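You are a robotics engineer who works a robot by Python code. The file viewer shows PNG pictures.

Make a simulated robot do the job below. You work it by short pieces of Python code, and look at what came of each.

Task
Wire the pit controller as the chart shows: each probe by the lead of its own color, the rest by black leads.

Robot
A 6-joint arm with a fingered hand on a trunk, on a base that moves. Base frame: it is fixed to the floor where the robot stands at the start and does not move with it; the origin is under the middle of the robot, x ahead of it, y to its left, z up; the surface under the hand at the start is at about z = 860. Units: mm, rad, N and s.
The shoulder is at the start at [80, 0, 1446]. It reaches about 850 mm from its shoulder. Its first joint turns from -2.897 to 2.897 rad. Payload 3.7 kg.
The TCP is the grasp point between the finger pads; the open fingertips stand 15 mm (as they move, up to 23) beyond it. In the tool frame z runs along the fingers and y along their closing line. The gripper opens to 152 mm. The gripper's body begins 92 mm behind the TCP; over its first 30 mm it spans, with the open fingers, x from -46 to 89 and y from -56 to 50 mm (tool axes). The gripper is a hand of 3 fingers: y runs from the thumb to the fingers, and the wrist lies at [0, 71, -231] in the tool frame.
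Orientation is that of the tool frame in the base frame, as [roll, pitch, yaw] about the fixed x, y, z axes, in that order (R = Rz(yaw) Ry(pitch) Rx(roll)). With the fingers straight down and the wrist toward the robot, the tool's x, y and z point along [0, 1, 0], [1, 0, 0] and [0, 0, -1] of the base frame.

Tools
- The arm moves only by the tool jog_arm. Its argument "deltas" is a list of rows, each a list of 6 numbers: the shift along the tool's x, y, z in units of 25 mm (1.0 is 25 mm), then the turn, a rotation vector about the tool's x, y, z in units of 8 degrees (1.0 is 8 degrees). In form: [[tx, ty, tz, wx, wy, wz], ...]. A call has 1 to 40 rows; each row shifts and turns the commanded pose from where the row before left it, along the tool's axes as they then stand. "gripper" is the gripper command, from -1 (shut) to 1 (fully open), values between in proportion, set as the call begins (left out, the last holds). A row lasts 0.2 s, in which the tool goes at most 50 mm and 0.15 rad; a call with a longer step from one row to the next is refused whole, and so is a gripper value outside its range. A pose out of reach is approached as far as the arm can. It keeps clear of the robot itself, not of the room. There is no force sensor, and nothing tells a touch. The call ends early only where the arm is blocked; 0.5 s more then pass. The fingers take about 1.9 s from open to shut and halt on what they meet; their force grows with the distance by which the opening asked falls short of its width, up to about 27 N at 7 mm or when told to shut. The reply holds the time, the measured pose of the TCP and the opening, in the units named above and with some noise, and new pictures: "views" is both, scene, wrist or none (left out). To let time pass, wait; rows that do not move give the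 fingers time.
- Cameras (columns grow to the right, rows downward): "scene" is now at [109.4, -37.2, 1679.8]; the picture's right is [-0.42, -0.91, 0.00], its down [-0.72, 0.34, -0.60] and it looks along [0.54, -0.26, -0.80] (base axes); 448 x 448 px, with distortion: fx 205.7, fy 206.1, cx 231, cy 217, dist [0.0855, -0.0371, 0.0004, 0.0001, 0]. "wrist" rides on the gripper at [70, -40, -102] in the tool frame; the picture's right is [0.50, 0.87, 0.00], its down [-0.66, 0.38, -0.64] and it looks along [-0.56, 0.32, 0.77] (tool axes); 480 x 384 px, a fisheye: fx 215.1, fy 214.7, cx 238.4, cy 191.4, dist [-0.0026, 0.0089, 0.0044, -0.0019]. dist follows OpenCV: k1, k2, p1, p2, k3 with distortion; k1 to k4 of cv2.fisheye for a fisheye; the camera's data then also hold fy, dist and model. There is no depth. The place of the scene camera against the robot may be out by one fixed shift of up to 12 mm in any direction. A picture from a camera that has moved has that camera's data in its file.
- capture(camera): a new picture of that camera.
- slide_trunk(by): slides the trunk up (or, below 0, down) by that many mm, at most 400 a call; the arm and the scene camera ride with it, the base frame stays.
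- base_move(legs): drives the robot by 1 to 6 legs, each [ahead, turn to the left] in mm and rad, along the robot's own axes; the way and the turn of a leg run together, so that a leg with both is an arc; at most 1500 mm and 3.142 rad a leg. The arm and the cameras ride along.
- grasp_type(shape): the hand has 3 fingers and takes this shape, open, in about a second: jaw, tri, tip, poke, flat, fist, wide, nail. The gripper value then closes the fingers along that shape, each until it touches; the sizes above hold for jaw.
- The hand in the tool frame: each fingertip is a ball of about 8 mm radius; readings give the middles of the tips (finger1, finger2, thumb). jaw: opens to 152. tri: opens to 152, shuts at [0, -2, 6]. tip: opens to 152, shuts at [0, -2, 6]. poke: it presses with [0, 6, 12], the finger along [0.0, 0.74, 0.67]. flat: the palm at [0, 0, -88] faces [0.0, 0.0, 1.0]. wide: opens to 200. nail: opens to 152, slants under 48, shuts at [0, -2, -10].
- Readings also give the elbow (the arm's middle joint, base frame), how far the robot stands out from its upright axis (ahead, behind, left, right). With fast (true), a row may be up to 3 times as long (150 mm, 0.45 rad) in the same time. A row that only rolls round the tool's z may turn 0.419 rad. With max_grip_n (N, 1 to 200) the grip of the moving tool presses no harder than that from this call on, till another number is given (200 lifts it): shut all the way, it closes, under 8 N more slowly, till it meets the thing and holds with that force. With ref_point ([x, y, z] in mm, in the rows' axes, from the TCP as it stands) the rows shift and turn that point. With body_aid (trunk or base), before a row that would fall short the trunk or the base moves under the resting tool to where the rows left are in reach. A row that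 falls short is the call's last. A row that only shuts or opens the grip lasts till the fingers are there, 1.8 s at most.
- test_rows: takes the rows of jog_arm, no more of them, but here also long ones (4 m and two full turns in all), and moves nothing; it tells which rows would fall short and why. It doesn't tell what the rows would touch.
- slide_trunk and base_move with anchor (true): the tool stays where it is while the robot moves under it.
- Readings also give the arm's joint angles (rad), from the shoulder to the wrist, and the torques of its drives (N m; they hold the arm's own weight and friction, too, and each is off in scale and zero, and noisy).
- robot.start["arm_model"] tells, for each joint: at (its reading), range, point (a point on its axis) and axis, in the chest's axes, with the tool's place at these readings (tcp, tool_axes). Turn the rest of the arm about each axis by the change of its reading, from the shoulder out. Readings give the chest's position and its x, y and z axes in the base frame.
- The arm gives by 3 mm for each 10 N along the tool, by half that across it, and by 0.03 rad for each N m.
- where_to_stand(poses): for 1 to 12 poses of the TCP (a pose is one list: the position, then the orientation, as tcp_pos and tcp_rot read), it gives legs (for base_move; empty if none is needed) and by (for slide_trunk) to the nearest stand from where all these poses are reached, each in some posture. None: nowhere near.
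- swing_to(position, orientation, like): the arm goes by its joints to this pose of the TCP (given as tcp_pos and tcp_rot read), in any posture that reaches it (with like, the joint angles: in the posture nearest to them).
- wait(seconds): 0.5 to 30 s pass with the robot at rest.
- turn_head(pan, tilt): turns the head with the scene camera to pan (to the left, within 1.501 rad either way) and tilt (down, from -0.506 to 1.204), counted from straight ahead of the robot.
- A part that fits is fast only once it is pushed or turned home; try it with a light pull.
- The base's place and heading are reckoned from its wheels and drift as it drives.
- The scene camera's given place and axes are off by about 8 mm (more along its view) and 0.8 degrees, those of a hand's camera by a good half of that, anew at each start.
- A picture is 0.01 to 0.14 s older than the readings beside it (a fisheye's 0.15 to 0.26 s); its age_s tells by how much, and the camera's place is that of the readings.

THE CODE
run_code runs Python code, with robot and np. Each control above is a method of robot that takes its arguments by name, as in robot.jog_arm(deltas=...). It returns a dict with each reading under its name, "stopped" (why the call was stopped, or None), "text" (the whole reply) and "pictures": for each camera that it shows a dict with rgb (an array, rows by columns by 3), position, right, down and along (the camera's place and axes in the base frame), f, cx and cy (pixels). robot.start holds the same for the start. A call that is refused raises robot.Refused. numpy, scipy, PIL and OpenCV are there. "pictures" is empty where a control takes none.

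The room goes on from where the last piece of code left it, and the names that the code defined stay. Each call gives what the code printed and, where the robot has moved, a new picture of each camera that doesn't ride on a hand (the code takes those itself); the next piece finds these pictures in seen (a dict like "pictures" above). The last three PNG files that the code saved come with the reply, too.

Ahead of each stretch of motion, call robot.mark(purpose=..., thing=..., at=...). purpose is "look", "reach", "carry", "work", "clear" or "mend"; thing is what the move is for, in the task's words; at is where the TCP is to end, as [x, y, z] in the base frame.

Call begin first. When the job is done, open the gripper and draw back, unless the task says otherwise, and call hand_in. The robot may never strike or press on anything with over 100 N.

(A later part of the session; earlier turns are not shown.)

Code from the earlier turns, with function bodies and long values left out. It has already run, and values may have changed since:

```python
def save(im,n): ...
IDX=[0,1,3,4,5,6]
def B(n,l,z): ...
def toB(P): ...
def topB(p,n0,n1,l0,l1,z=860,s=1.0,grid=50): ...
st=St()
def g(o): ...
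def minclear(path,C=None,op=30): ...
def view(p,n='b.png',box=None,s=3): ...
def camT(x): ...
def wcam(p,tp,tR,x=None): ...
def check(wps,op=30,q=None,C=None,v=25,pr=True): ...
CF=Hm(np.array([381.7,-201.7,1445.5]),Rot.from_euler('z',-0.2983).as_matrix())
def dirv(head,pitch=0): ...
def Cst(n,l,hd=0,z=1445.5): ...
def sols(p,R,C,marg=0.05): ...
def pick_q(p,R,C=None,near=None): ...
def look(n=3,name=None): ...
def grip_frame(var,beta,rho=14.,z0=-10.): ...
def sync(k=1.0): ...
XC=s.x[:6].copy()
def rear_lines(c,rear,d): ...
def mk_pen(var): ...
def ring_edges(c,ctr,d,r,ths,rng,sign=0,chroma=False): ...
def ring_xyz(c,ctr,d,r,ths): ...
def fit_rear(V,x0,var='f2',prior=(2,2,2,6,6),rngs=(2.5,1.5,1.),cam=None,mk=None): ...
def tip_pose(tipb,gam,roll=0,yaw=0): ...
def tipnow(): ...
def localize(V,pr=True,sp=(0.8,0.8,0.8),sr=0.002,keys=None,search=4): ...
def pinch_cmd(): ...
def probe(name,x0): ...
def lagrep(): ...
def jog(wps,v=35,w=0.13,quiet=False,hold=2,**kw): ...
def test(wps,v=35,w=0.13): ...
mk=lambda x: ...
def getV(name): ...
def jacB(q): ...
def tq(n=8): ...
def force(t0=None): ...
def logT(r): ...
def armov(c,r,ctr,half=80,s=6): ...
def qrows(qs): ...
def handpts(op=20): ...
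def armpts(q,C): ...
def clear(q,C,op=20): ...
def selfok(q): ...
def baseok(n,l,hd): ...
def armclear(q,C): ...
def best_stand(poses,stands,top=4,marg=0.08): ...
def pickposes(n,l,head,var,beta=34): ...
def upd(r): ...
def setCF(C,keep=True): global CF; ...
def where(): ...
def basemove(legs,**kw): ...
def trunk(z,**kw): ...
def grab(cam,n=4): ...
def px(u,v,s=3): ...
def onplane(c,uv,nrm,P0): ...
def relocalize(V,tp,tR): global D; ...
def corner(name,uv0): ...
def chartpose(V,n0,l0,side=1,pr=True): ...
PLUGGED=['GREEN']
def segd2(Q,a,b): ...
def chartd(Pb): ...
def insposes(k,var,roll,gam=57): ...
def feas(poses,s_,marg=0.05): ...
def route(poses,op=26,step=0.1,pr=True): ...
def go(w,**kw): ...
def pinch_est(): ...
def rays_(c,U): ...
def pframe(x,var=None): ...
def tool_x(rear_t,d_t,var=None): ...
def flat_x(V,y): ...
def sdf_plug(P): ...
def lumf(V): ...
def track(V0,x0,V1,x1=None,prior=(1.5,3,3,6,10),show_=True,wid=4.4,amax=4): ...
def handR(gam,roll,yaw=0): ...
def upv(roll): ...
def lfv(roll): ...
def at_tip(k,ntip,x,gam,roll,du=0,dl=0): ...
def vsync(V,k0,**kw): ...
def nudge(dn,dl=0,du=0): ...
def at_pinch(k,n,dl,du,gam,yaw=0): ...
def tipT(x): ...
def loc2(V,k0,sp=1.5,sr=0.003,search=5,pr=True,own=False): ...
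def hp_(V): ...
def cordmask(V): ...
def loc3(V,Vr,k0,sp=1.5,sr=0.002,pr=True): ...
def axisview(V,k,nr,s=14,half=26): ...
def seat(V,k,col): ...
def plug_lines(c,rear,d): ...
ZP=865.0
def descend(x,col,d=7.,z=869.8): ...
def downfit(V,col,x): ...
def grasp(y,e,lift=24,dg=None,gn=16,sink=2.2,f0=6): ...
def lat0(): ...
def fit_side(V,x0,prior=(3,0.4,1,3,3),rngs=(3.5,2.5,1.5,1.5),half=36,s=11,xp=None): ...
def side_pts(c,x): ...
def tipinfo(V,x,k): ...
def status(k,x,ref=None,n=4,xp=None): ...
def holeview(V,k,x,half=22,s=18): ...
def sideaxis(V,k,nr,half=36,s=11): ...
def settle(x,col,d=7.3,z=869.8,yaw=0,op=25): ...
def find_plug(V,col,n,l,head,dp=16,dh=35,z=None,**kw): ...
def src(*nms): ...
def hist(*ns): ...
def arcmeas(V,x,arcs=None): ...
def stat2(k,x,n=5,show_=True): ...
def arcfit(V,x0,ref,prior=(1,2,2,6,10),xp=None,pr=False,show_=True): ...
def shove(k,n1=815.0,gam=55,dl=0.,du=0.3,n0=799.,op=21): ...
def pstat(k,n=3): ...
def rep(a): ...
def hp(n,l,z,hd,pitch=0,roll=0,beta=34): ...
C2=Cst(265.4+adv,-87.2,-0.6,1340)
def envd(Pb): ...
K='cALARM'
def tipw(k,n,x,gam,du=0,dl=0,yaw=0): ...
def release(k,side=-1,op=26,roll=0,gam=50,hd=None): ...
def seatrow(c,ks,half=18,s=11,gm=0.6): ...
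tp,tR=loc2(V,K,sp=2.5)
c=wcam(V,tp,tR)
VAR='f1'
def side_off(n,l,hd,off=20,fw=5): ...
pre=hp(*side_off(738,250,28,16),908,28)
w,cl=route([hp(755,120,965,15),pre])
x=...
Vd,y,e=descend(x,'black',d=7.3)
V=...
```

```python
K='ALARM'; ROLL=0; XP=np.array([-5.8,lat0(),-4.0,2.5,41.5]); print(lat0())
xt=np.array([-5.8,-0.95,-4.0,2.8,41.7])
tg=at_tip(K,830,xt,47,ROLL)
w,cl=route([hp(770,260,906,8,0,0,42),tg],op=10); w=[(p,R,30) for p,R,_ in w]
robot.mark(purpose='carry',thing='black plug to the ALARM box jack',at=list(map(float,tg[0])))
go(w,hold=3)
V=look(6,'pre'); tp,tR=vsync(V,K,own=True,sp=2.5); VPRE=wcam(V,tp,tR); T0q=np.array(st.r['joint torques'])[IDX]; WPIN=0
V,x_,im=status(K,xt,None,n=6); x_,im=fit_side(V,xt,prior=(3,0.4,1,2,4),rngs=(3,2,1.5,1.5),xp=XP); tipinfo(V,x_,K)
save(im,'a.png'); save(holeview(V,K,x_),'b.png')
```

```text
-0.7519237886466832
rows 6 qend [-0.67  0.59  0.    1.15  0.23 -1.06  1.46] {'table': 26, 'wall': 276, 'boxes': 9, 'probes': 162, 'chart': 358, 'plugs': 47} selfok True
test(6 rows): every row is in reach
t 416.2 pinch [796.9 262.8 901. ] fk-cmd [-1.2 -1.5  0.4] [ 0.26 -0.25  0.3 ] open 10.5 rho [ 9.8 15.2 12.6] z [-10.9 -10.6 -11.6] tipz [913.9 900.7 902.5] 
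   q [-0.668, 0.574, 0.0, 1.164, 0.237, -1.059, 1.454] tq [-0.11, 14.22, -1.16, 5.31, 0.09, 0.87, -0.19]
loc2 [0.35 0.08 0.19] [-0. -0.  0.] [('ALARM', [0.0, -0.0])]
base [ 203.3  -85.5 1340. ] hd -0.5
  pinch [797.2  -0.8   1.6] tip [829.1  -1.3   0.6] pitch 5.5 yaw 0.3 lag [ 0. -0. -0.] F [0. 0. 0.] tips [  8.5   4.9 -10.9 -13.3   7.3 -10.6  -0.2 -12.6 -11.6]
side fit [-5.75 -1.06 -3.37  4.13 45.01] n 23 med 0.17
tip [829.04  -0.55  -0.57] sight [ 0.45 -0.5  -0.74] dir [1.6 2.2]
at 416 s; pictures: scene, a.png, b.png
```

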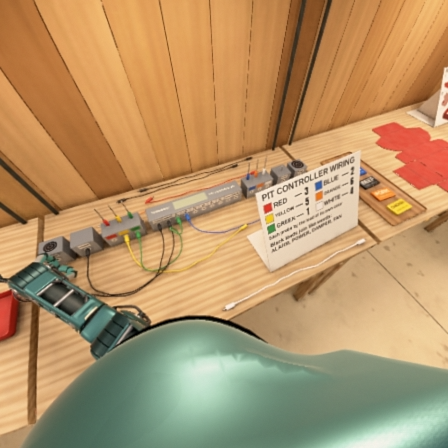

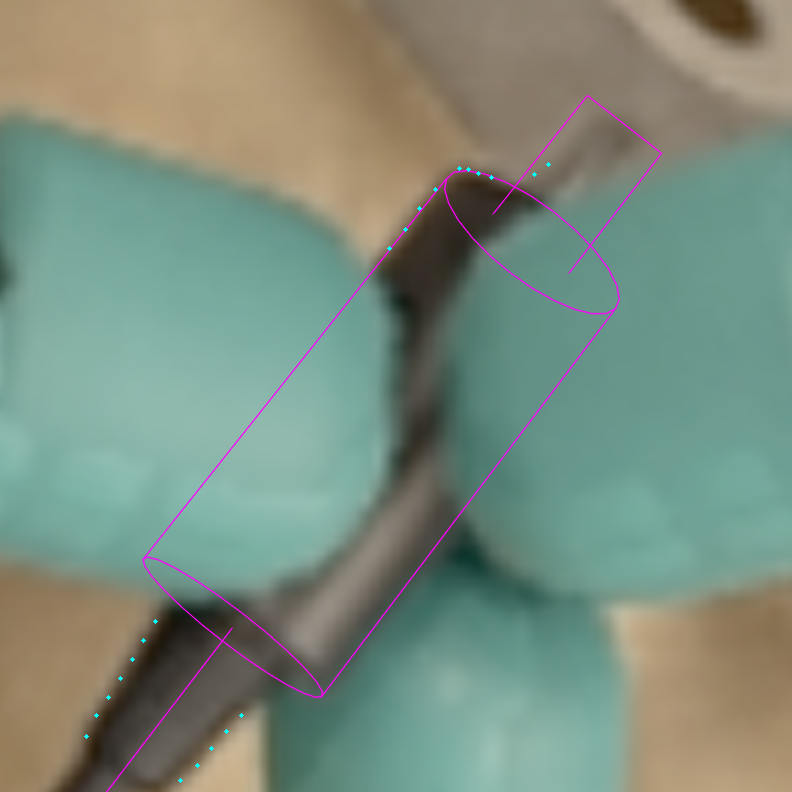

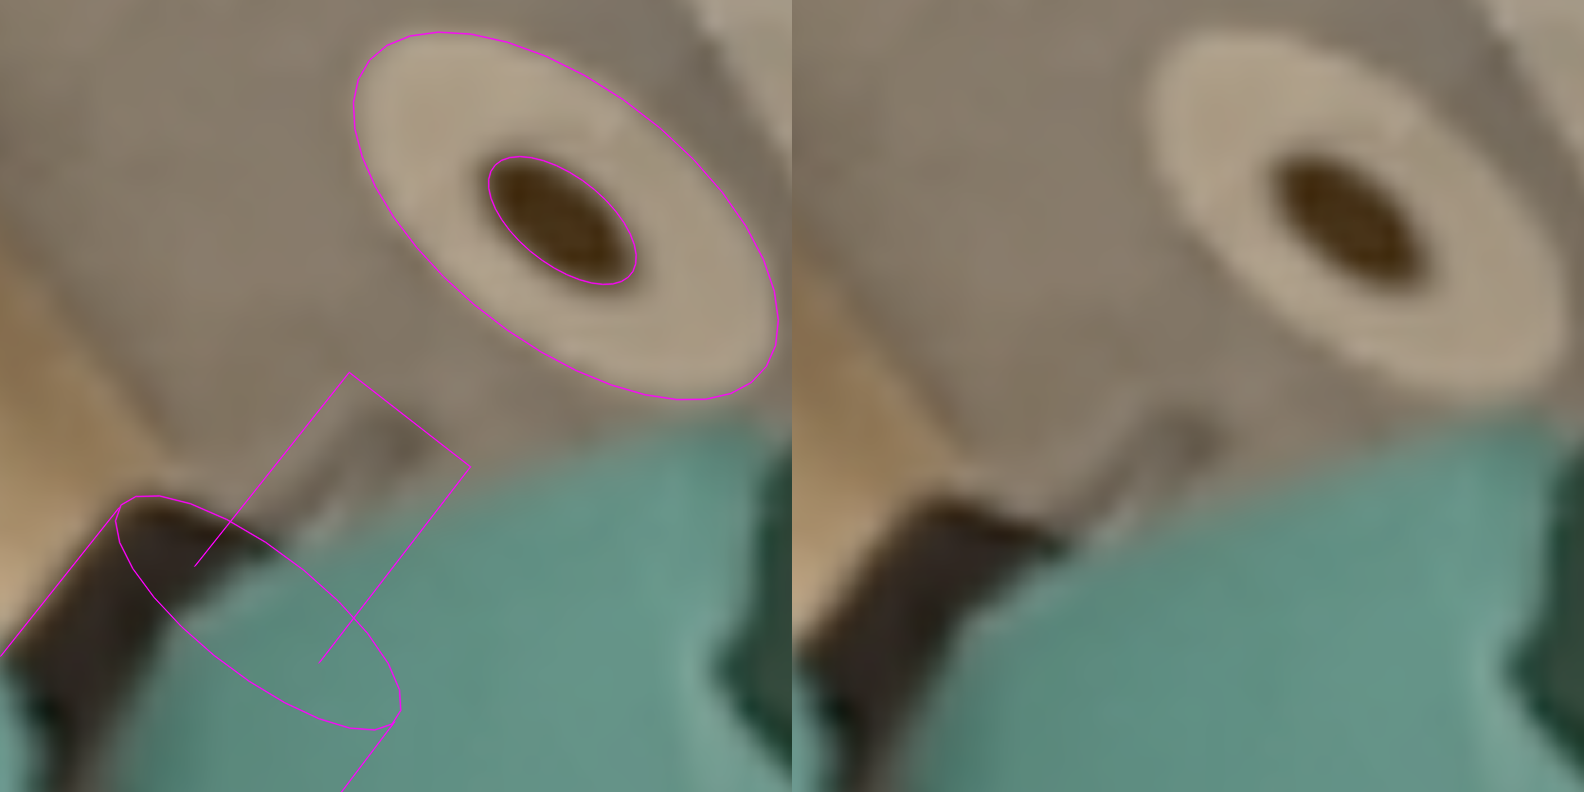

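```python
xt=x_.copy(); XP=x_.copy()
robot.mark(purpose='work',thing='push black plug into the ALARM box jack',at=list(map(float,nudge(20))))
jog([(nudge(6.5,0.6,0.7),st.cR,4),(nudge(14.5,0.6,0.7),st.cR,2.2)],hold=2,quiet=True)
V,x_,im=status(K,xt,None,n=6); x_,im=fit_side(V,xt,prior=(3,0.4,1,2,4),rngs=(3,2,1.5,1.5),xp=XP); tipinfo(V,x_,K)
save(sideaxis(V,K,805),'a.png')
```

```text
pinch [809.2  -0.4   2. ] tip [841.   -0.2   0. ] pitch 2.6 yaw 1.6 lag [-2.5 -0.2 -0.2] F [ 7.1  1.5 -1.1] tips [  6.3   4.5 -12.8 -13.3   7.3 -10.6  -0.1 -11.7 -11. ]
side fit [-6.   -1.04 -3.95  4.44 44.01] n 24 med 0.10
tip [840.84   0.06   0.01] sight [ 0.46 -0.5  -0.74] dir [1.9 3.6]
at 418 s; pictures: scene, a.png
```

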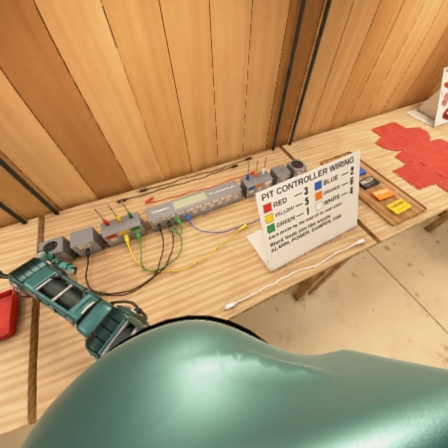

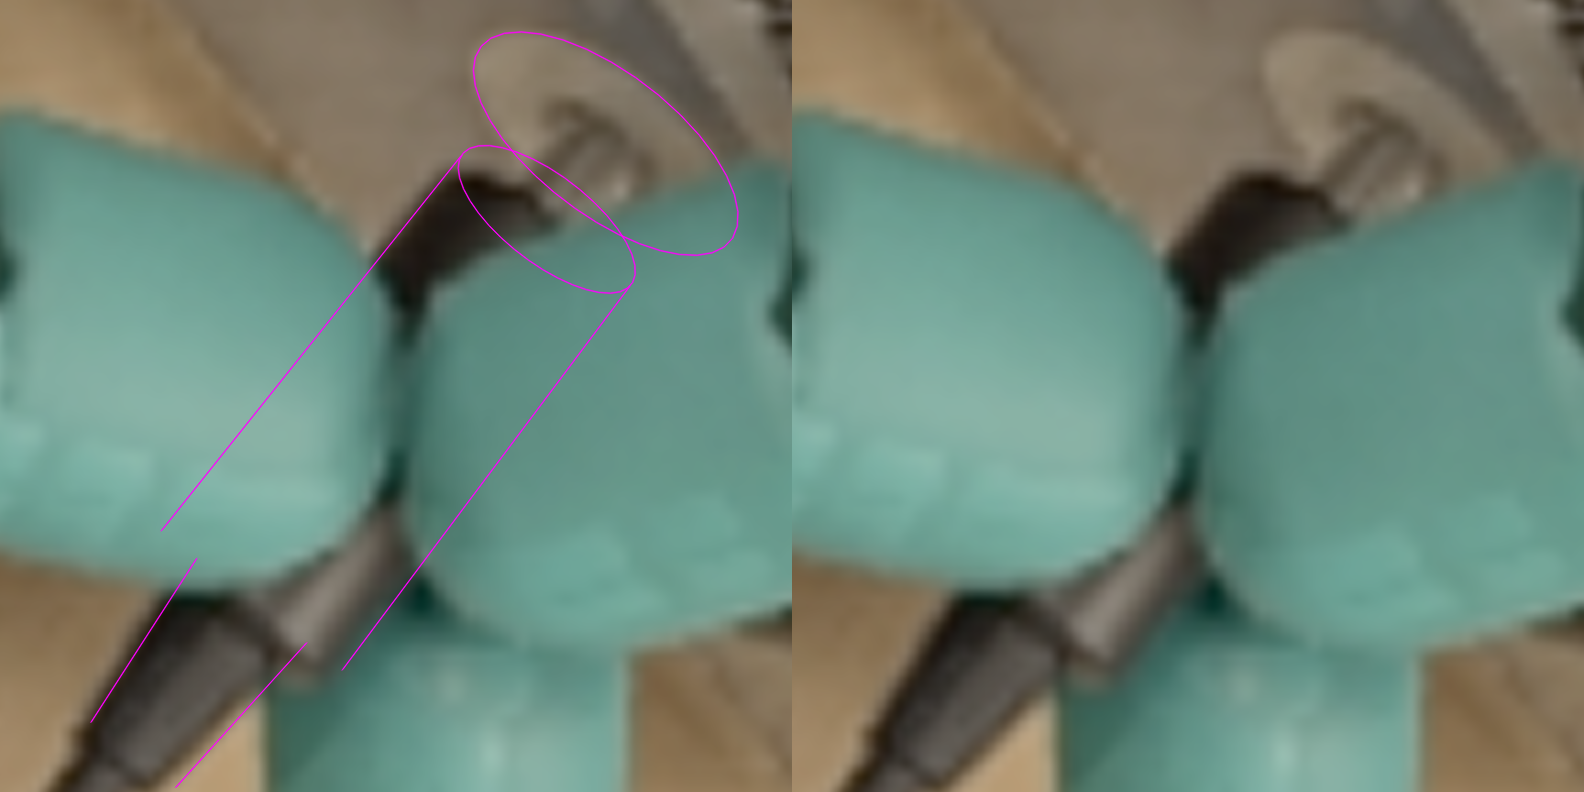

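```python
jog([at_pinch(K,813.5,1.0,5.4,53,3.5)+(1.5,),at_pinch(K,817,1.0,6.4,57.5,3.5)+(1.5,)],hold=2,quiet=True)
V,x_,im=status(K,x_,None,n=6); x_,im=fit_side(V,[-5.8,-1,-4.8,3.5,56],prior=(3,0.4,1,2,4),rngs=(3,2,1.5,1.5)); tipinfo(V,x_,K)
save(sideaxis(V,K,807),'a.png')
```

```text
pinch [813.3   0.6   3.6] tip [844.8   0.4   6.7] pitch 12.8 yaw 0.8 lag [-3.7 -0.4 -3. ] F [ 3.9 -1.1  4.5] tips [  4.5   3.1 -15.3 -12.5   7.3 -10.6  -0.1 -11.7 -11. ]
side fit [-6.01 -1.28 -4.1   3.76 56.85] n 22 med 0.09
tip [844.72  -0.24  -0.53] sight [ 0.54 -0.51 -0.67] dir [-0.  0.]
at 421 s; pictures: scene, a.png
```

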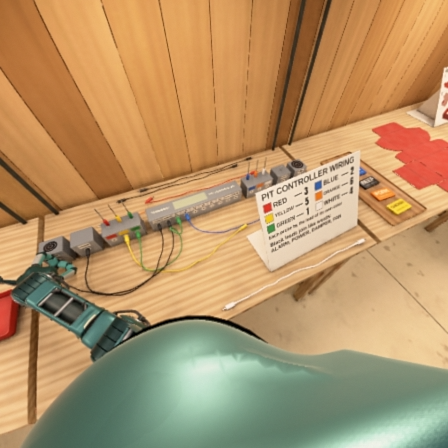

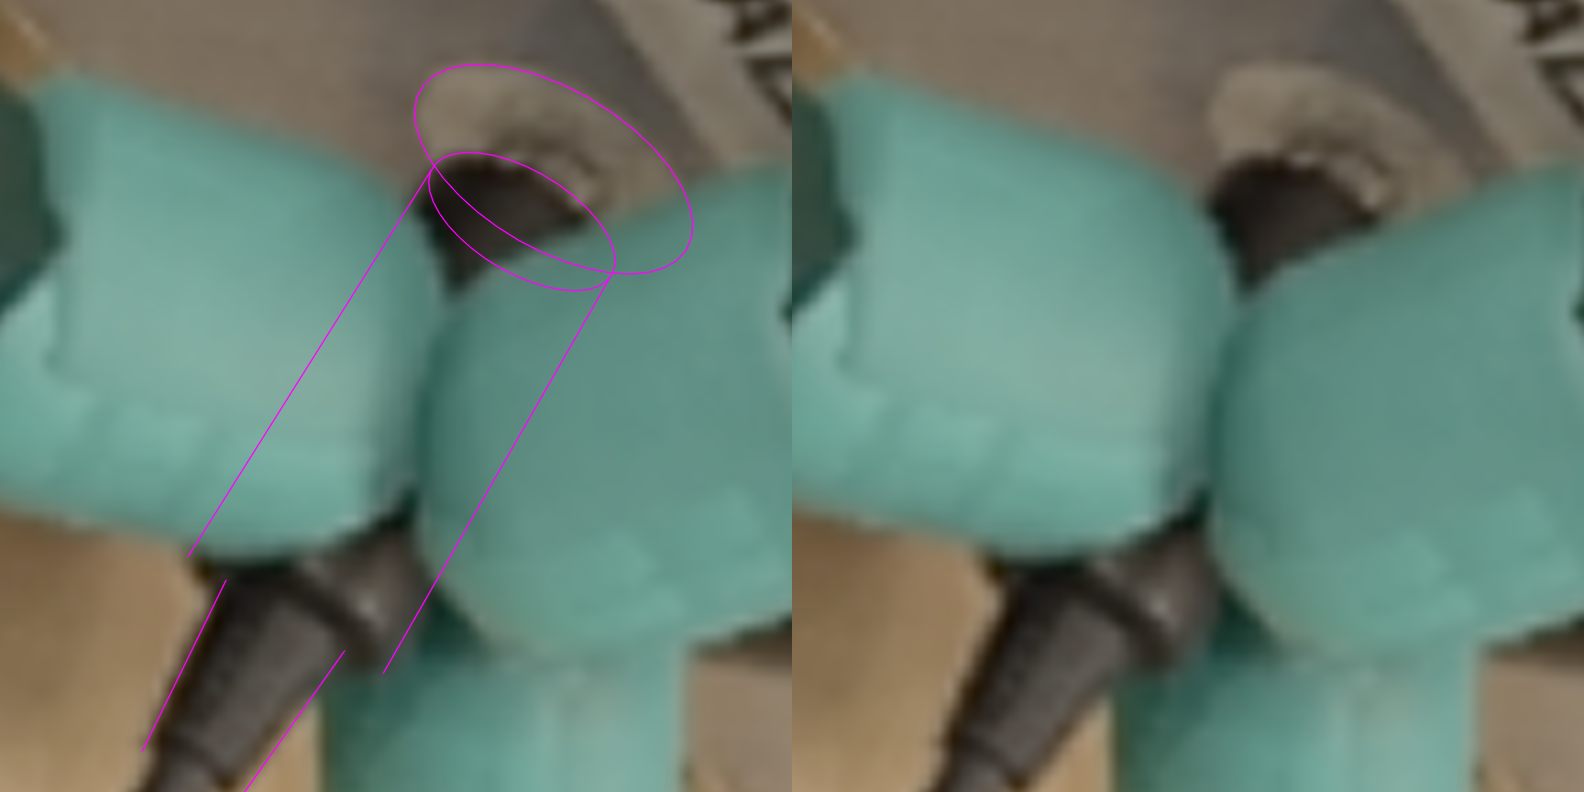

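```python
jog([at_pinch(K,826,1.1,6.8,59,3.5)+(2.2,)],hold=2,quiet=True,max_grip_n=24)
V=pstat(K,6); save(sideaxis(V,K,811),'a.png')
```

```text
pinch [817.4   0.8   3.4] lag [-8.6 -0.3 -3.6] F [15.2  1.5  2.9] tips [  4.    2.6 -14.9 -12.5   7.3 -10.6  -0.1 -11.7 -11. ]
at 423 s; pictures: scene, a.png
```

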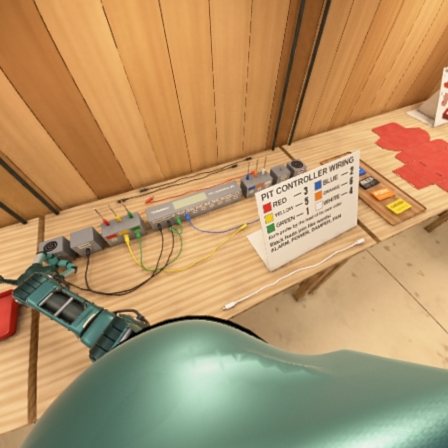

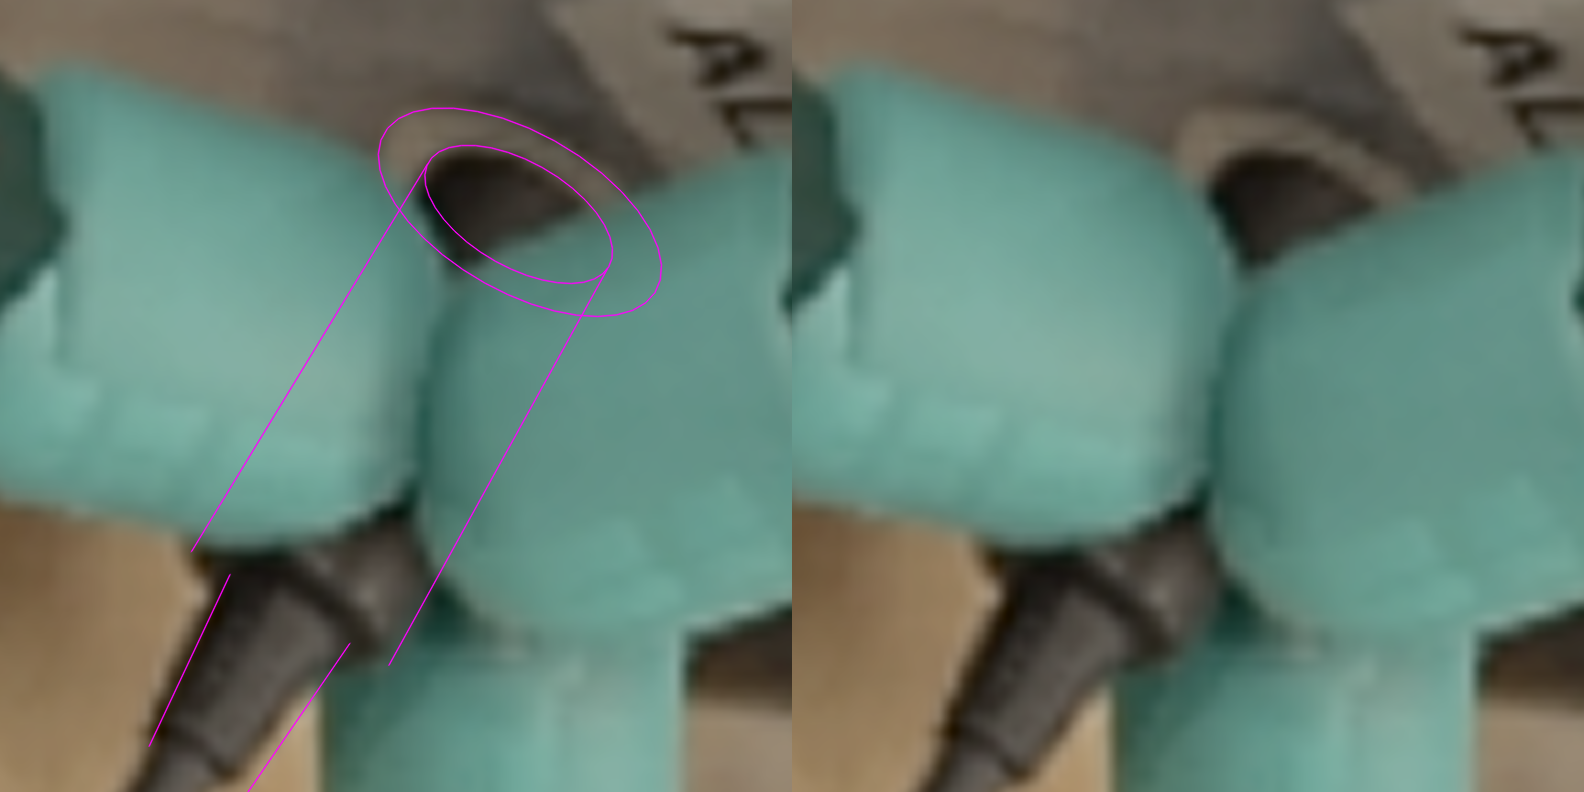

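```python
V=release(K,side=-1,roll=0,gam=45,hd=5); PLUGGED.append(K); tp,tR=loc2(V,K,sp=2.5); c=wcam(V,tp,tR)
save(seatrow(c,['ALARM','POWER'],half=22,s=11),'z.png')
S=grab('scene',10); save(topB(S,900,1140,-750,200,z=865,s=1.8),'t.png'); view(V,'w.png',s=2)
```

```text
ik err 0.0002 margins [2.14 1.62 1.08 2.49 0.61 1.52] maxstep 0.17 qend [-0.56  0.53  0.    1.46  0.37 -1.39  1.32] {'table': 26, 'wall': 261, 'boxes': 0, 'probes': 128, 'chart': 354, 'plugs': 33}
test(7 rows): every row is in reach
t 426.6 pinch [791.2 226.6 950.3] fk-cmd [1.2 0.9 0.2] [-0.05  0.35 -0.21] open 26.0 rho [21.5 21.5 20.9] z [ -9.6  -9.2 -10. ] tipz [970.  947.4 947.7] 
   q [-0.565, 0.534, 0.0, 1.45, 0.368, -1.395, 1.326] tq [-0.44, 14.18, -0.74, 4.85, 0.25, 0.83, -0.15]
loc2 [0. 0. 0.] [0. 0. 0.] []
at 427 s; pictures: scene, z.png, t.png, w.png
```

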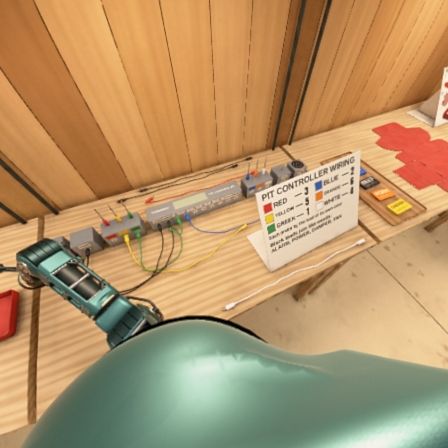

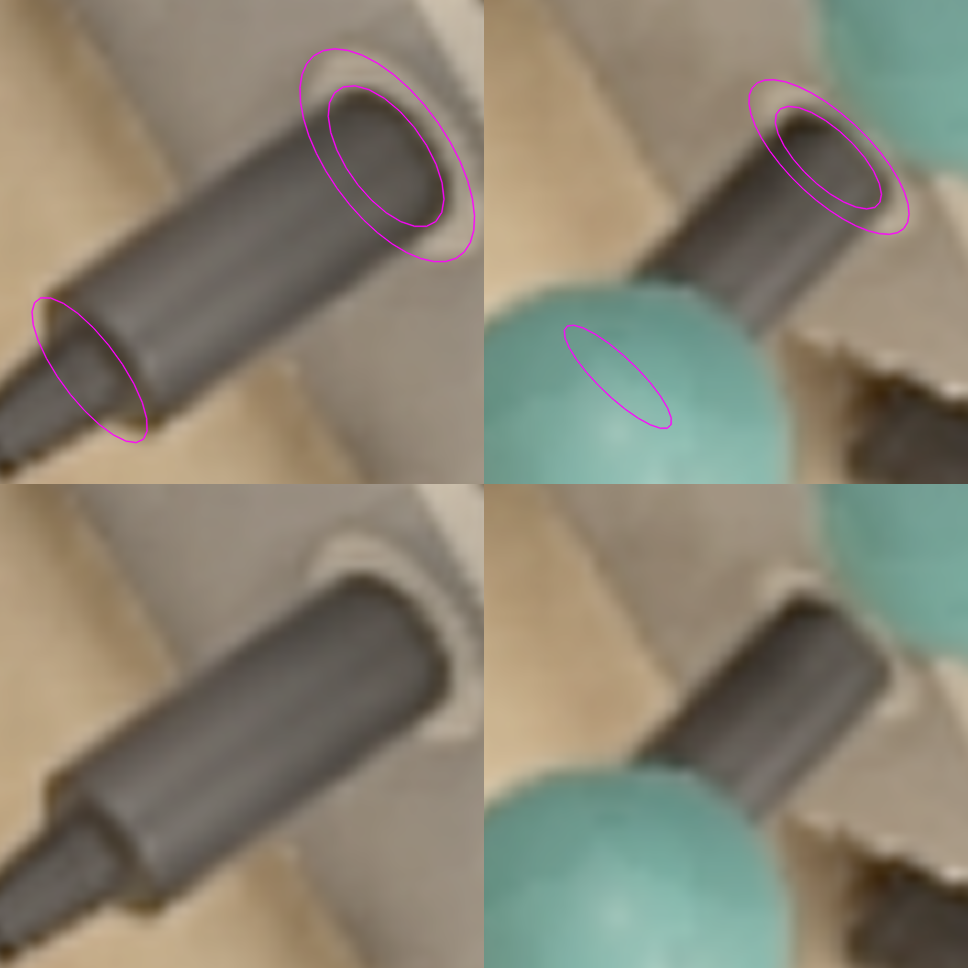

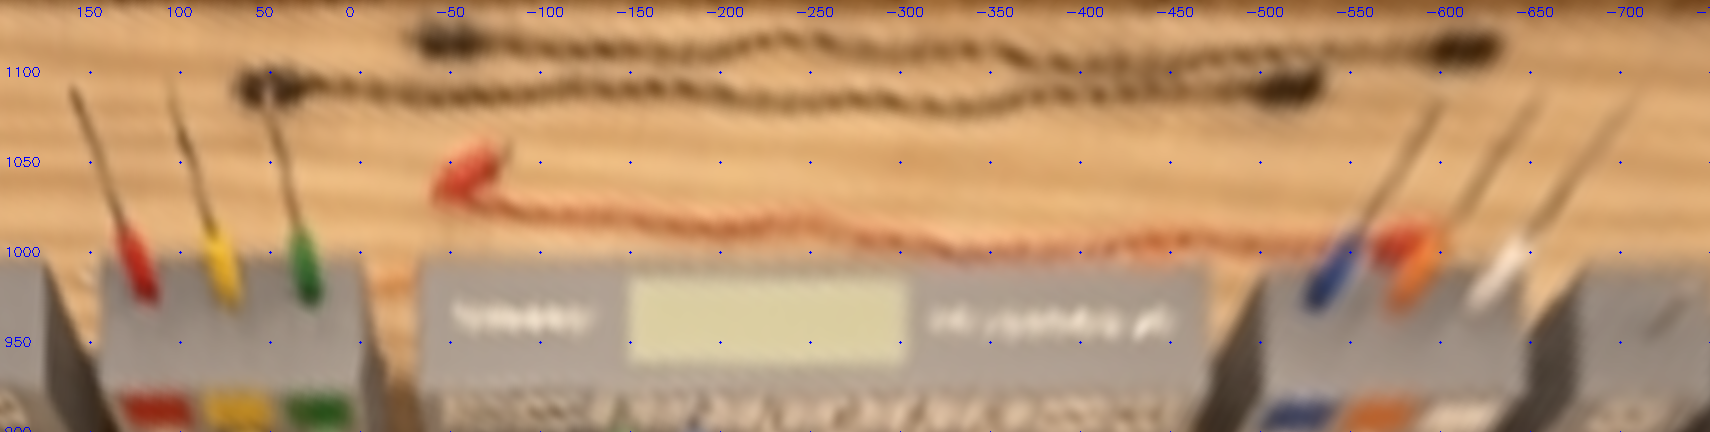

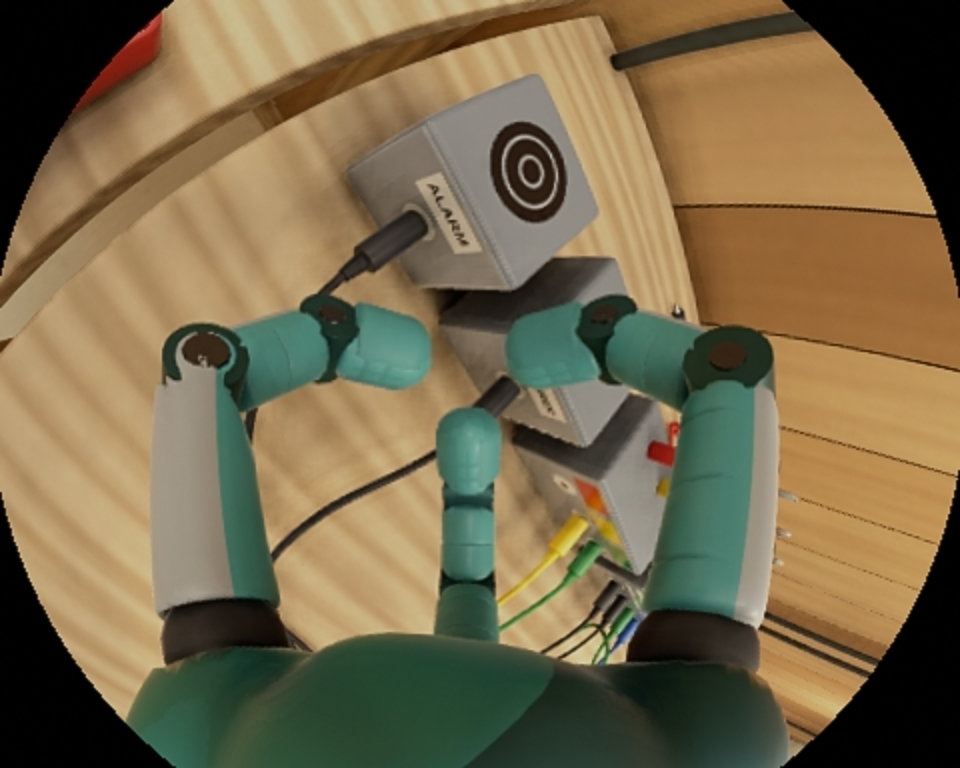

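```python
def fclear(poses,s_,op=24):
    a=feas(poses,s_)
    if a is None: return None
    c=minclear(a[0],Cst(*s_),op); return a[0][-1][IDX].round(2).tolist(),round(a[2],2),{k:v for k,v in c.items() if k in('wall','boxes','probes','chart')}
for s_ in [(n,-87,-0.6,z) for n in(350,400,450,475) for z in(1290,1340)]:
    print(s_,'R',fclear(pickposes(977,-562,-90,'f1'),s_)); print('        L f1',fclear(pickposes(1008,-57,-52,'f1'),s_),'f2',fclear(pickposes(1008,-57,-52,'f2'),s_))
```

```text
(350, -87, -0.6, 1290) R None
        L f1 ([-0.14, 0.6, 1.3, 0.15, -1.3, 1.91], np.float64(0.57), {'wall': 37, 'boxes': 23, 'probes': 3, 'chart': 243}) f2 None
(350, -87, -0.6, 1340) R None
        L f1 ([-0.14, 0.58, 1.14, 0.16, -1.12, 1.88], np.float64(0.73), {'wall': 37, 'boxes': 23, 'probes': 3, 'chart': 244}) f2 None
(400, -87, -0.6, 1290) R None
        L f1 ([-0.16, 0.45, 1.57, 0.14, -1.41, 1.94], np.float64(0.46), {'wall': 37, 'boxes': 23, 'probes': 3, 'chart': 238}) f2 None
(400, -87, -0.6, 1340) R None
        L f1 ([-0.16, 0.41, 1.43, 0.14, -1.24, 1.91], np.float64(0.62), {'wall': 37, 'boxes': 23, 'probes': 3, 'chart': 239}) f2 None
(450, -87, -0.6, 1290) R ([0.78, 0.86, 0.77, 0.32, -1.1, 1.58], np.float64(0.74), {'wall': 44, 'boxes': 5, 'probes': 6, 'chart': 54})
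        L f1 ([-0.18, 0.31, 1.79, 0.12, -1.49, 1.97], np.float64(0.36), {'wall': 37, 'boxes': 23, 'probes': 3, 'chart': 233}) f2 None
(450, -87, -0.6, 1340) R ([0.78, 0.96, 0.38, 0.39, -0.82, 1.46], np.float64(0.35), {'wall': 44, 'boxes': 5, 'probes': 8, 'chart': 53})
        L f1 ([-0.18, 0.26, 1.66, 0.13, -1.32, 1.94], np.float64(0.53), {'wall': 37, 'boxes': 23, 'probes': 3, 'chart': 234}) f2 None
(475, -87, -0.6, 1290) R ([0.81, 0.78, 0.95, 0.32, -1.2, 1.58], np.float64(0.67), {'wall': 44, 'boxes': 5, 'probes': 4, 'chart': 66})
        L f1 ([-0.19, 0.24, 1.89, 0.12, -1.53, 1.98], np.float64(0.33), {'wall': 37, 'boxes': 23, 'probes': 2, 'chart': 231}) f2 None
(475, -87, -0.6, 1340) R ([0.81, 0.8, 0.72, 0.36, -1.0, 1.5], np.float64(0.68), {'wall': 44, 'boxes': 5, 'probes': 8, 'chart': 60})
        L f1 ([-0.19, 0.19, 1.76, 0.12, -1.35, 1.96], np.float64(0.5), {'wall': 37, 'boxes': 23, 'probes': 3, 'chart': 231}) f2 None
at 427 s; pictures: none, as the robot has not moved
```

```python
def pre_pose(n,l,hd,z=908,px=(238,163)):
    """hover pose from which the plug (rear at n,l) is seen between the fingers"""
    if VAR=='f2': h=np.radians(hd); return hp(n+3*np.cos(h),l+3*np.sin(h),z,hd)
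    p,R=hp(n,l,z,hd); c=camT(XC); d=R@rays_(dict(getV('held'),**{k:c[k] for k in('position','right','down','along')}),np.array([px],float))[0]; o=p+R@c['position']
    hit=o+d*(ZP-o[2])/d[2]; return p+(B(n,l,ZP)+16*dirv(hd)-hit),R
VAR='f1'; TIPL=41.5; ROLL=0
pp=pre_pose(975,-555,-92); print(toB(pp[0]+pp[1]@grip_frame(VAR,0)[0]))
w,cl=route([hp(770,80,1030,-10),hp(735,-330,1090,-60)])
C2=Cst(450,-88,-0.5,1300)
for p in[hp(982,-330,1050,-60),hp(995,-480,985,-88),pp,hp(977,-562,872,-92),hp(982,-562,872,-100),hp(987,-562,872,-105)]:
    q=pick_q(*p,C=C2); print(q[IDX].round(2),clear(q,C2,24))
```

```text
[ 988.20267034 -539.4015008   908.        ]
Traceback (most recent call last):
  File "code240", line 9, in <module>
    w,cl=route([hp(770,80,1030,-10),hp(735,-330,1090,-60)])
         ~~~~~^^^^^^^^^^^^^^^^^^^^^^^^^^^^^^^^^^^^^^^^^^^^^
  File "code117", line 4, in route
    for ps_ in poses: qs.append(pick_q(ps_[0],ps_[1],near=qs[-1]))
                                ~~~~~~^^^^^^^^^^^^^^^^^^^^^^^^^^^
  File "code37", line 4, in pick_q
    assert s_,'no IK'
           ^^
AssertionError: no IK
at 427 s; pictures: none, as the robot has not moved
```

```python
for p in[(765,80,1010,-10,10),(740,-200,1050,-45,10),(740,-200,1050,-45,25),(735,-330,1060,-60,10),(735,-330,1060,-60,25)]:
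    print(p,[(q[IDX].round(2).tolist(),selfok(q),clear(q,CF,24)) for q in sols(*hp(*p),CF,0.05)])
C2=Cst(450,-88,-0.5,1300)
for p in[hp(987,-200,1010,-45,10),hp(995,-450,985,-85),pp,hp(977,-562,872,-92),hp(982,-562,872,-100),hp(987,-562,872,-105)]:
    q=pick_q(*p,C=C2); print(q[IDX].round(2),clear(q,C2,24))
```

```text
(765, 80, 1010, -10, 10) [([-0.36, 0.39, 1.96, 0.34, -1.74, 1.5], np.True_, {'table': 120, 'wall': 303, 'boxes': 96, 'probes': 79, 'chart': 309, 'plugs': 106})]
(740, -200, 1050, -45, 10) [([0.2, 0.39, 2.18, 0.33, -1.93, 1.6], np.True_, {'table': 120, 'wall': 325, 'boxes': 130, 'probes': 179, 'chart': 153, 'plugs': 141})]
(740, -200, 1050, -45, 25) [([0.12, 0.22, 2.26, 0.14, -1.65, 1.46], np.True_, {'table': 101, 'wall': 342, 'boxes': 126, 'probes': 178, 'chart': 155, 'plugs': 137})]
(735, -330, 1060, -60, 10) [([0.45, 0.5, 2.01, 0.32, -1.87, 1.59], np.True_, {'table': 139, 'wall': 312, 'boxes': 135, 'probes': 178, 'chart': 49, 'plugs': 177})]
(735, -330, 1060, -60, 25) [([0.38, 0.34, 2.11, 0.14, -1.62, 1.45], np.True_, {'table': 112, 'wall': 325, 'boxes': 131, 'probes': 190, 'chart': 54, 'plugs': 168})]
[ 0.2   0.39  2.18  0.33 -1.92  1.61] {'table': 80, 'wall': 78, 'boxes': 71, 'probes': 121, 'chart': 195, 'plugs': 89}
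[ 0.6   0.72  1.47  0.24 -1.62  1.82] {'table': 113, 'wall': 27, 'boxes': 59, 'probes': 59, 'chart': 104, 'plugs': 126}
[ 0.72  0.83  0.95  0.25 -1.21  1.72] {'table': 36, 'wall': 32, 'boxes': 17, 'probes': 30, 'chart': 68, 'plugs': 165}
[ 0.77  0.87  0.73  0.3  -1.05  1.62] {'table': 0, 'wall': 43, 'boxes': 6, 'probes': 8, 'chart': 54, 'plugs': 182}
[ 0.74  0.93  0.61  0.2  -0.95  1.8 ] {'table': 0, 'wall': 38, 'boxes': 17, 'probes': 18, 'chart': 63, 'plugs': 189}
[ 0.72  1.    0.45  0.14 -0.84  1.91] {'table': 0, 'wall': 33, 'boxes': 27, 'probes': 27, 'chart': 72, 'plugs': 204}
at 427 s; pictures: none, as the robot has not moved
```

```python
pp=pre_pose(975,-555,-96)
w,cl=route([hp(765,80,1010,-10,10),hp(740,-220,1055,-50,18)])
robot.mark(purpose='reach',thing='right plug of the red lead',at=list(map(float,pp[0])))
if min(cl.values())>10 and go(w,hold=0):
    r=basemove([[243,0]])
    if not r['stopped']:
        trunk(1300)
        w,cl=route([hp(995,-450,985,-88),pp])
        if min(cl.values())>10 and go(w,hold=3):
            V=look(5,'rR'); view(V,'w.png',s=2); save(topB(V,900,1110,-680,-400,z=863,s=4,grid=25),'t.png'); x=find_plug(V,'red',975,-555,-90,dp=18,dh=24,z=ZP)
```

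```text
rows 14 qend [ 0.18  0.33  0.    2.21  0.18 -1.79  1.56] {'table': 88, 'wall': 275, 'boxes': 48, 'probes': 66, 'chart': 139, 'plugs': 50} selfok True
test(14 rows): every row is in reach
t 429.9 pinch [ 740.9 -218.8 1055.5] fk-cmd [0.9 1.2 0.4] [0.13 0.37 0.06] open 26.0 rho [21.5 21.2 20.9] z [ -9.6  -9.8 -10. ] tipz [1077.6 1053.4 1052.5] 
   q [0.176, 0.337, 0.0, 2.206, 0.18, -1.803, 1.564] tq [-0.72, 10.83, -0.33, 3.44, -0.04, 1.02, -0.15]
base [ 448.3  -87.  1340. ] hd -0.6
t 432.1 pinch [ 986.  -221.  1055.7] fk-cmd [1.1 1.2 0.7] [ 0.03  0.38 -0.02] open 26.0 rho [21.5 21.2 20.9] z [ -9.6  -9.8 -10. ] tipz [1077.8 1053.6 1052.8] 
   q [0.175, 0.337, 0.0, 2.206, 0.176, -1.801, 1.564] tq [0.07, 10.18, -0.68, 3.93, -0.01, 0.91, -0.19]
base [ 448.3  -87.  1300. ] hd -0.6
t 433.2 pinch [ 985.4 -221.1 1016.2] fk-cmd [0.5 1.1 1.2] [ 0.04  0.32 -0.09] open 26.0 rho [21.5 21.2 20.9] z [ -9.6  -9.8 -10. ] tipz [1038.3 1014.1 1013.2] 
   q [0.175, 0.337, 0.0, 2.206, 0.176, -1.801, 1.564] tq [-0.5, 10.03, -0.77, 3.49, 0.05, 1.06, -0.24]
rows 11 qend [ 0.71  0.85  0.    0.9   0.21 -1.17  1.8 ] {'table': 36, 'wall': 19, 'boxes': 21, 'probes': 33, 'chart': 70, 'plugs': 87} selfok True
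test(11 rows): every row is in reach
t 436.1 pinch [ 989.4 -538.9  908.9] fk-cmd [0.1 1.5 0.9] [-0.13  0.37  0.01] open 26.0 rho [21.5 21.2 20.9] z [ -9.6  -9.8 -10. ] tipz [924.5 907.3 906.7] 
   q [0.705, 0.853, 0.0, 0.902, 0.199, -1.173, 1.801] tq [-0.16, 16.28, -0.79, 5.54, 0.16, 0.67, -0.23]
coarse [   0.94  979.5  -559.5   -94.  ]
plug red rear n,l,head,z [ 978.2 -558.2  -91.3  865. ] sd [0.2  0.14 0.64 0.01] med 0.16 [32]
at 436 s; pictures: scene, w.png, t.png, fit.png
```

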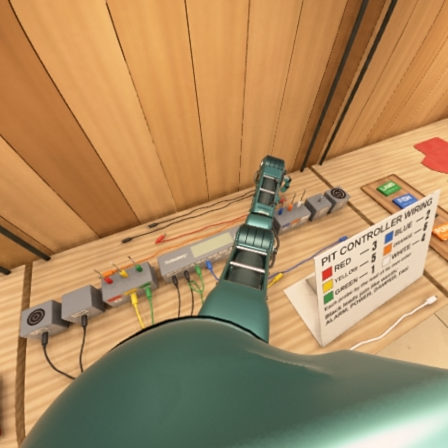

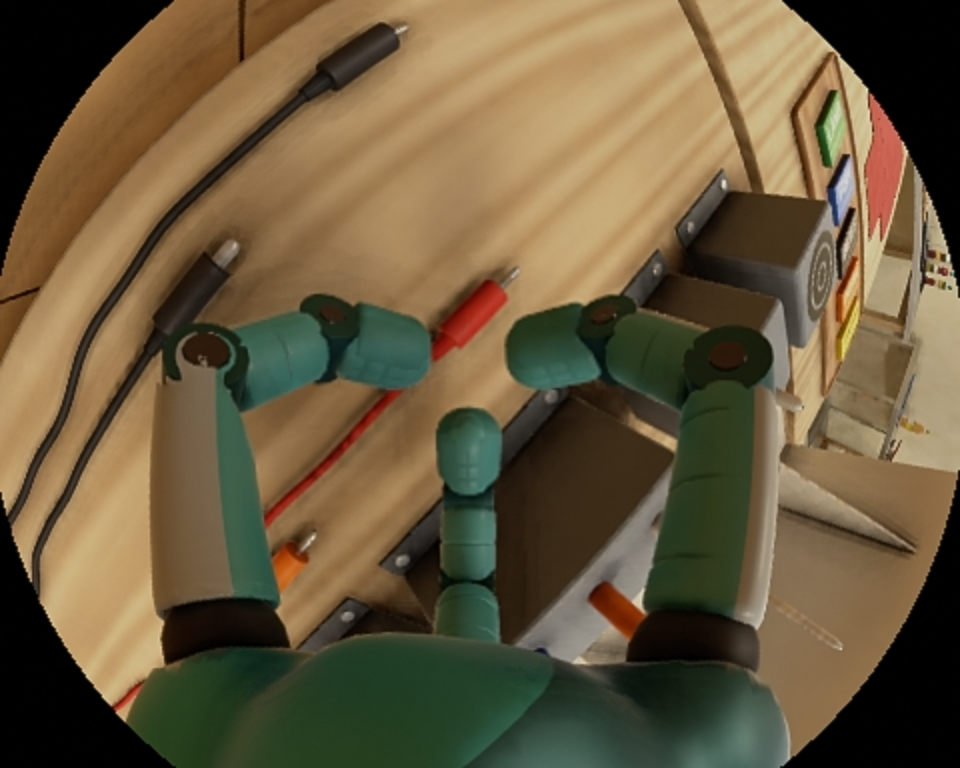

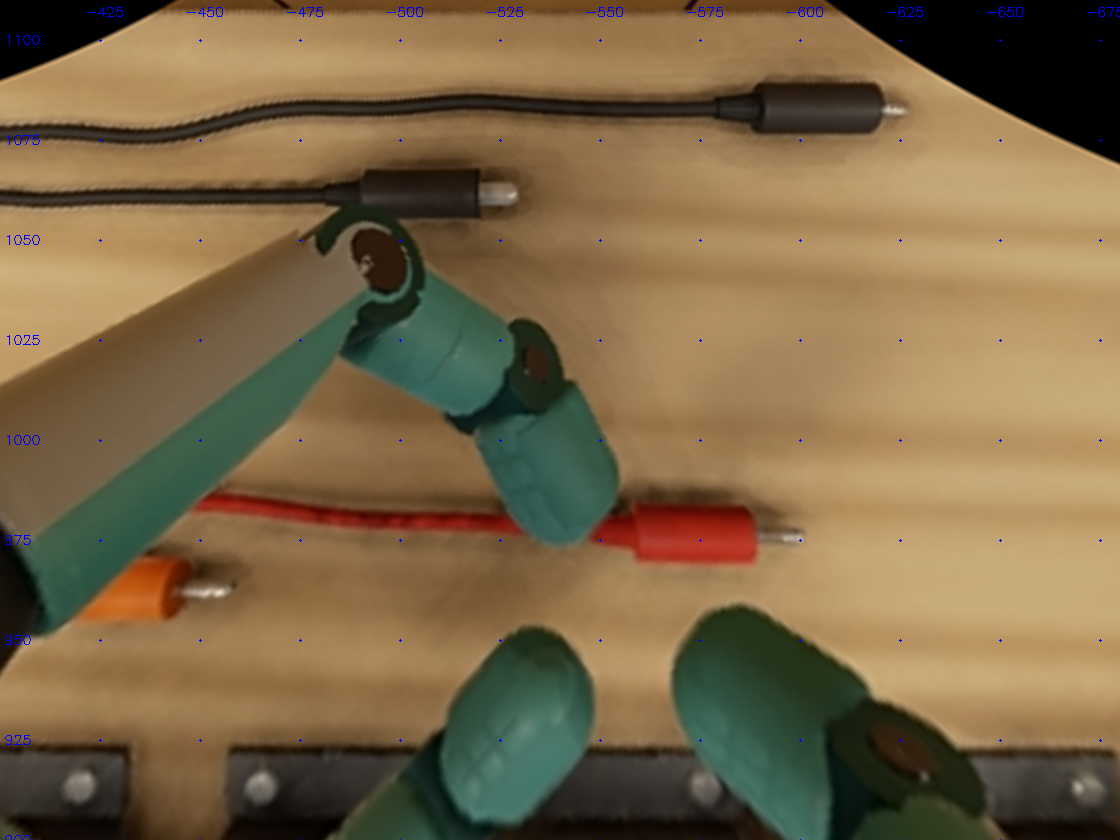

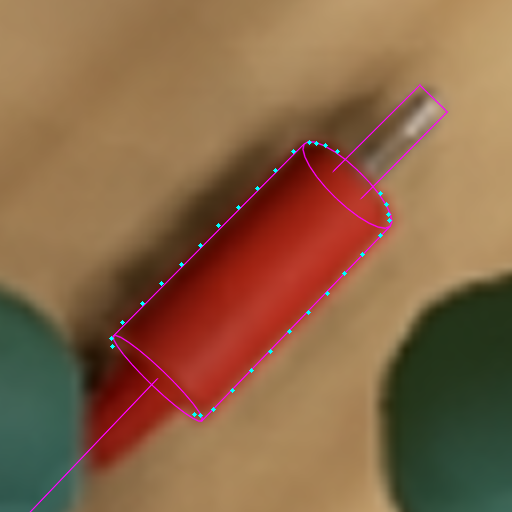

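```python
sync(); hd=-94.; h=np.radians(x[2]); pb=x[:2]+7.3*np.array([np.cos(h),np.sin(h)])+[0.7,0]
w=[hp(*pb,888,hd)+(13,),hp(*pb,869.8,hd)+(6.5,)]
check(w,op=22); jog(w,hold=3,gripper=g(22))
Vd=look(6,'down'); y,e=downfit(Vd,'red',x); view(Vd,'w.png',s=2)
```

```text
ik err 0.0002 margins [2.1  1.25 0.59 2.57 0.88 1.26] maxstep 0.1 qend [ 0.76  0.91  0.    0.62  0.29 -0.98  1.64] {'table': -2, 'wall': 36, 'boxes': 10, 'probes': 8, 'chart': 54, 'plugs': 178}
t 438.0 pinch [ 978.7 -565.8  870.6] fk-cmd [-0.1 -0.2  0.7] [ 0.22  0.11 -0.02] open 21.8 rho [19.  18.5 19.5] z [-10.   -9.9  -9.8] tipz [885.  869.7 868.8] 
   q [0.763, 0.927, 0.0, 0.602, 0.29, -0.979, 1.641] tq [-0.09, 15.39, -0.31, 3.58, 0.36, 0.57, -0.11]
plug red rear n,l,head,z [ 977.5 -558.1  -89.9  864. ] sd [0.21 0.16 0.83 0.01] med 0.25 [25]
pinch ahead of rear 7.6, left 1.2
at 438 s; pictures: scene, fit.png, w.png
```

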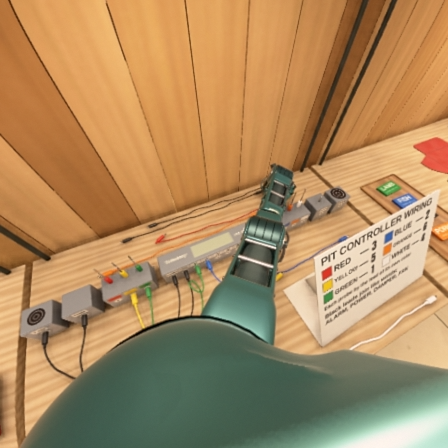

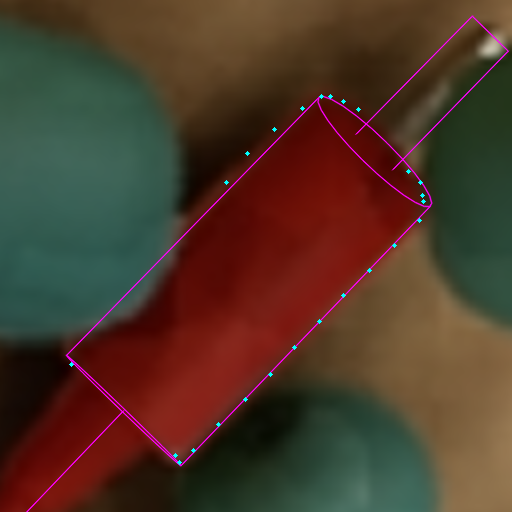

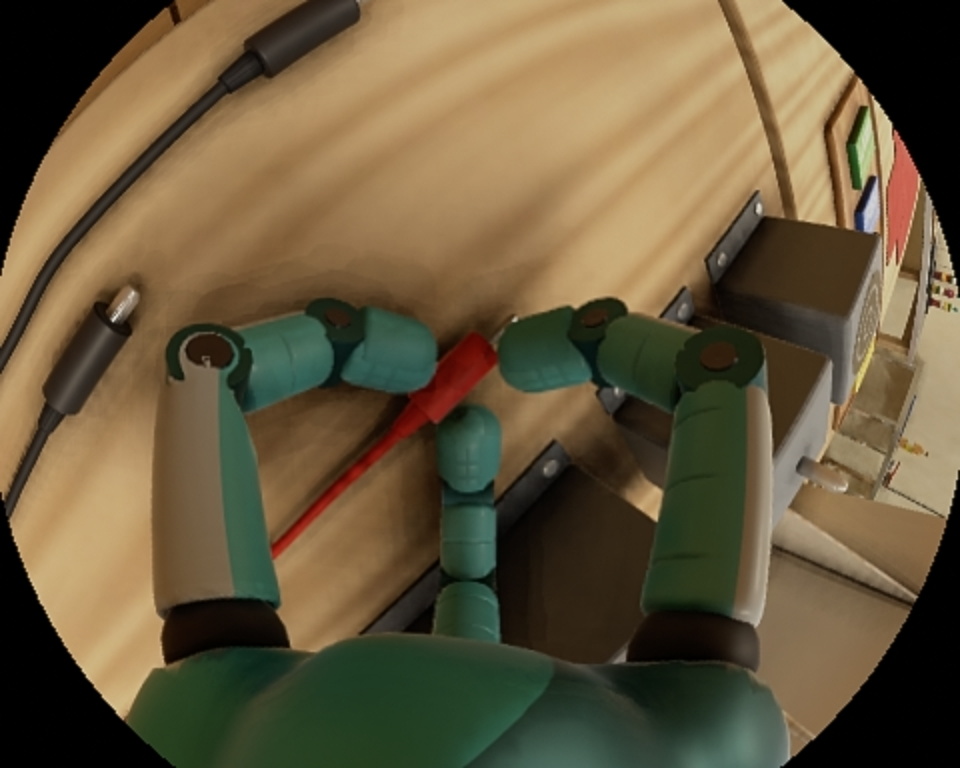

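```python
y2=y.copy(); y2[2]=-93.0
V=grasp(y2,np.array([7.6,0.6]),dg=7.4,sink=3.0,lift=26); WPIN=0.7
xt,im=fit_side(V,[-5.5,lat0(),-4.5,1,38],xp=[-5.5,lat0(),-4.6,1.5,38],half=44,s=10); save(im,'fit2.png')
```

```text
closed 12.2 [  7.3   5.4 -12.4 -14.    7.2 -10.4  -0.1 -13.6 -10.2] [ 978.  -566.1  869.7]
lifted 12.4
t 441.7 pinch [ 977.5 -564.7  894.1] fk-cmd [-0.7  0.5 -1.7] [0.06 0.09 0.06] open 9.5 rho [ 5.5 13.8 13.3] z [-15.   -9.1 -10.1] tipz [905.1 893.6 894.2] 
   q [0.763, 0.895, 0.0, 0.759, 0.269, -1.096, 1.679] tq [-0.08, 17.49, -0.49, 5.32, 0.16, 0.73, -0.17]
side fit [-7.01 -0.23 -4.93 -0.08 33.58] n 41 med 0.23
at 442 s; pictures: scene, fit2.png
```

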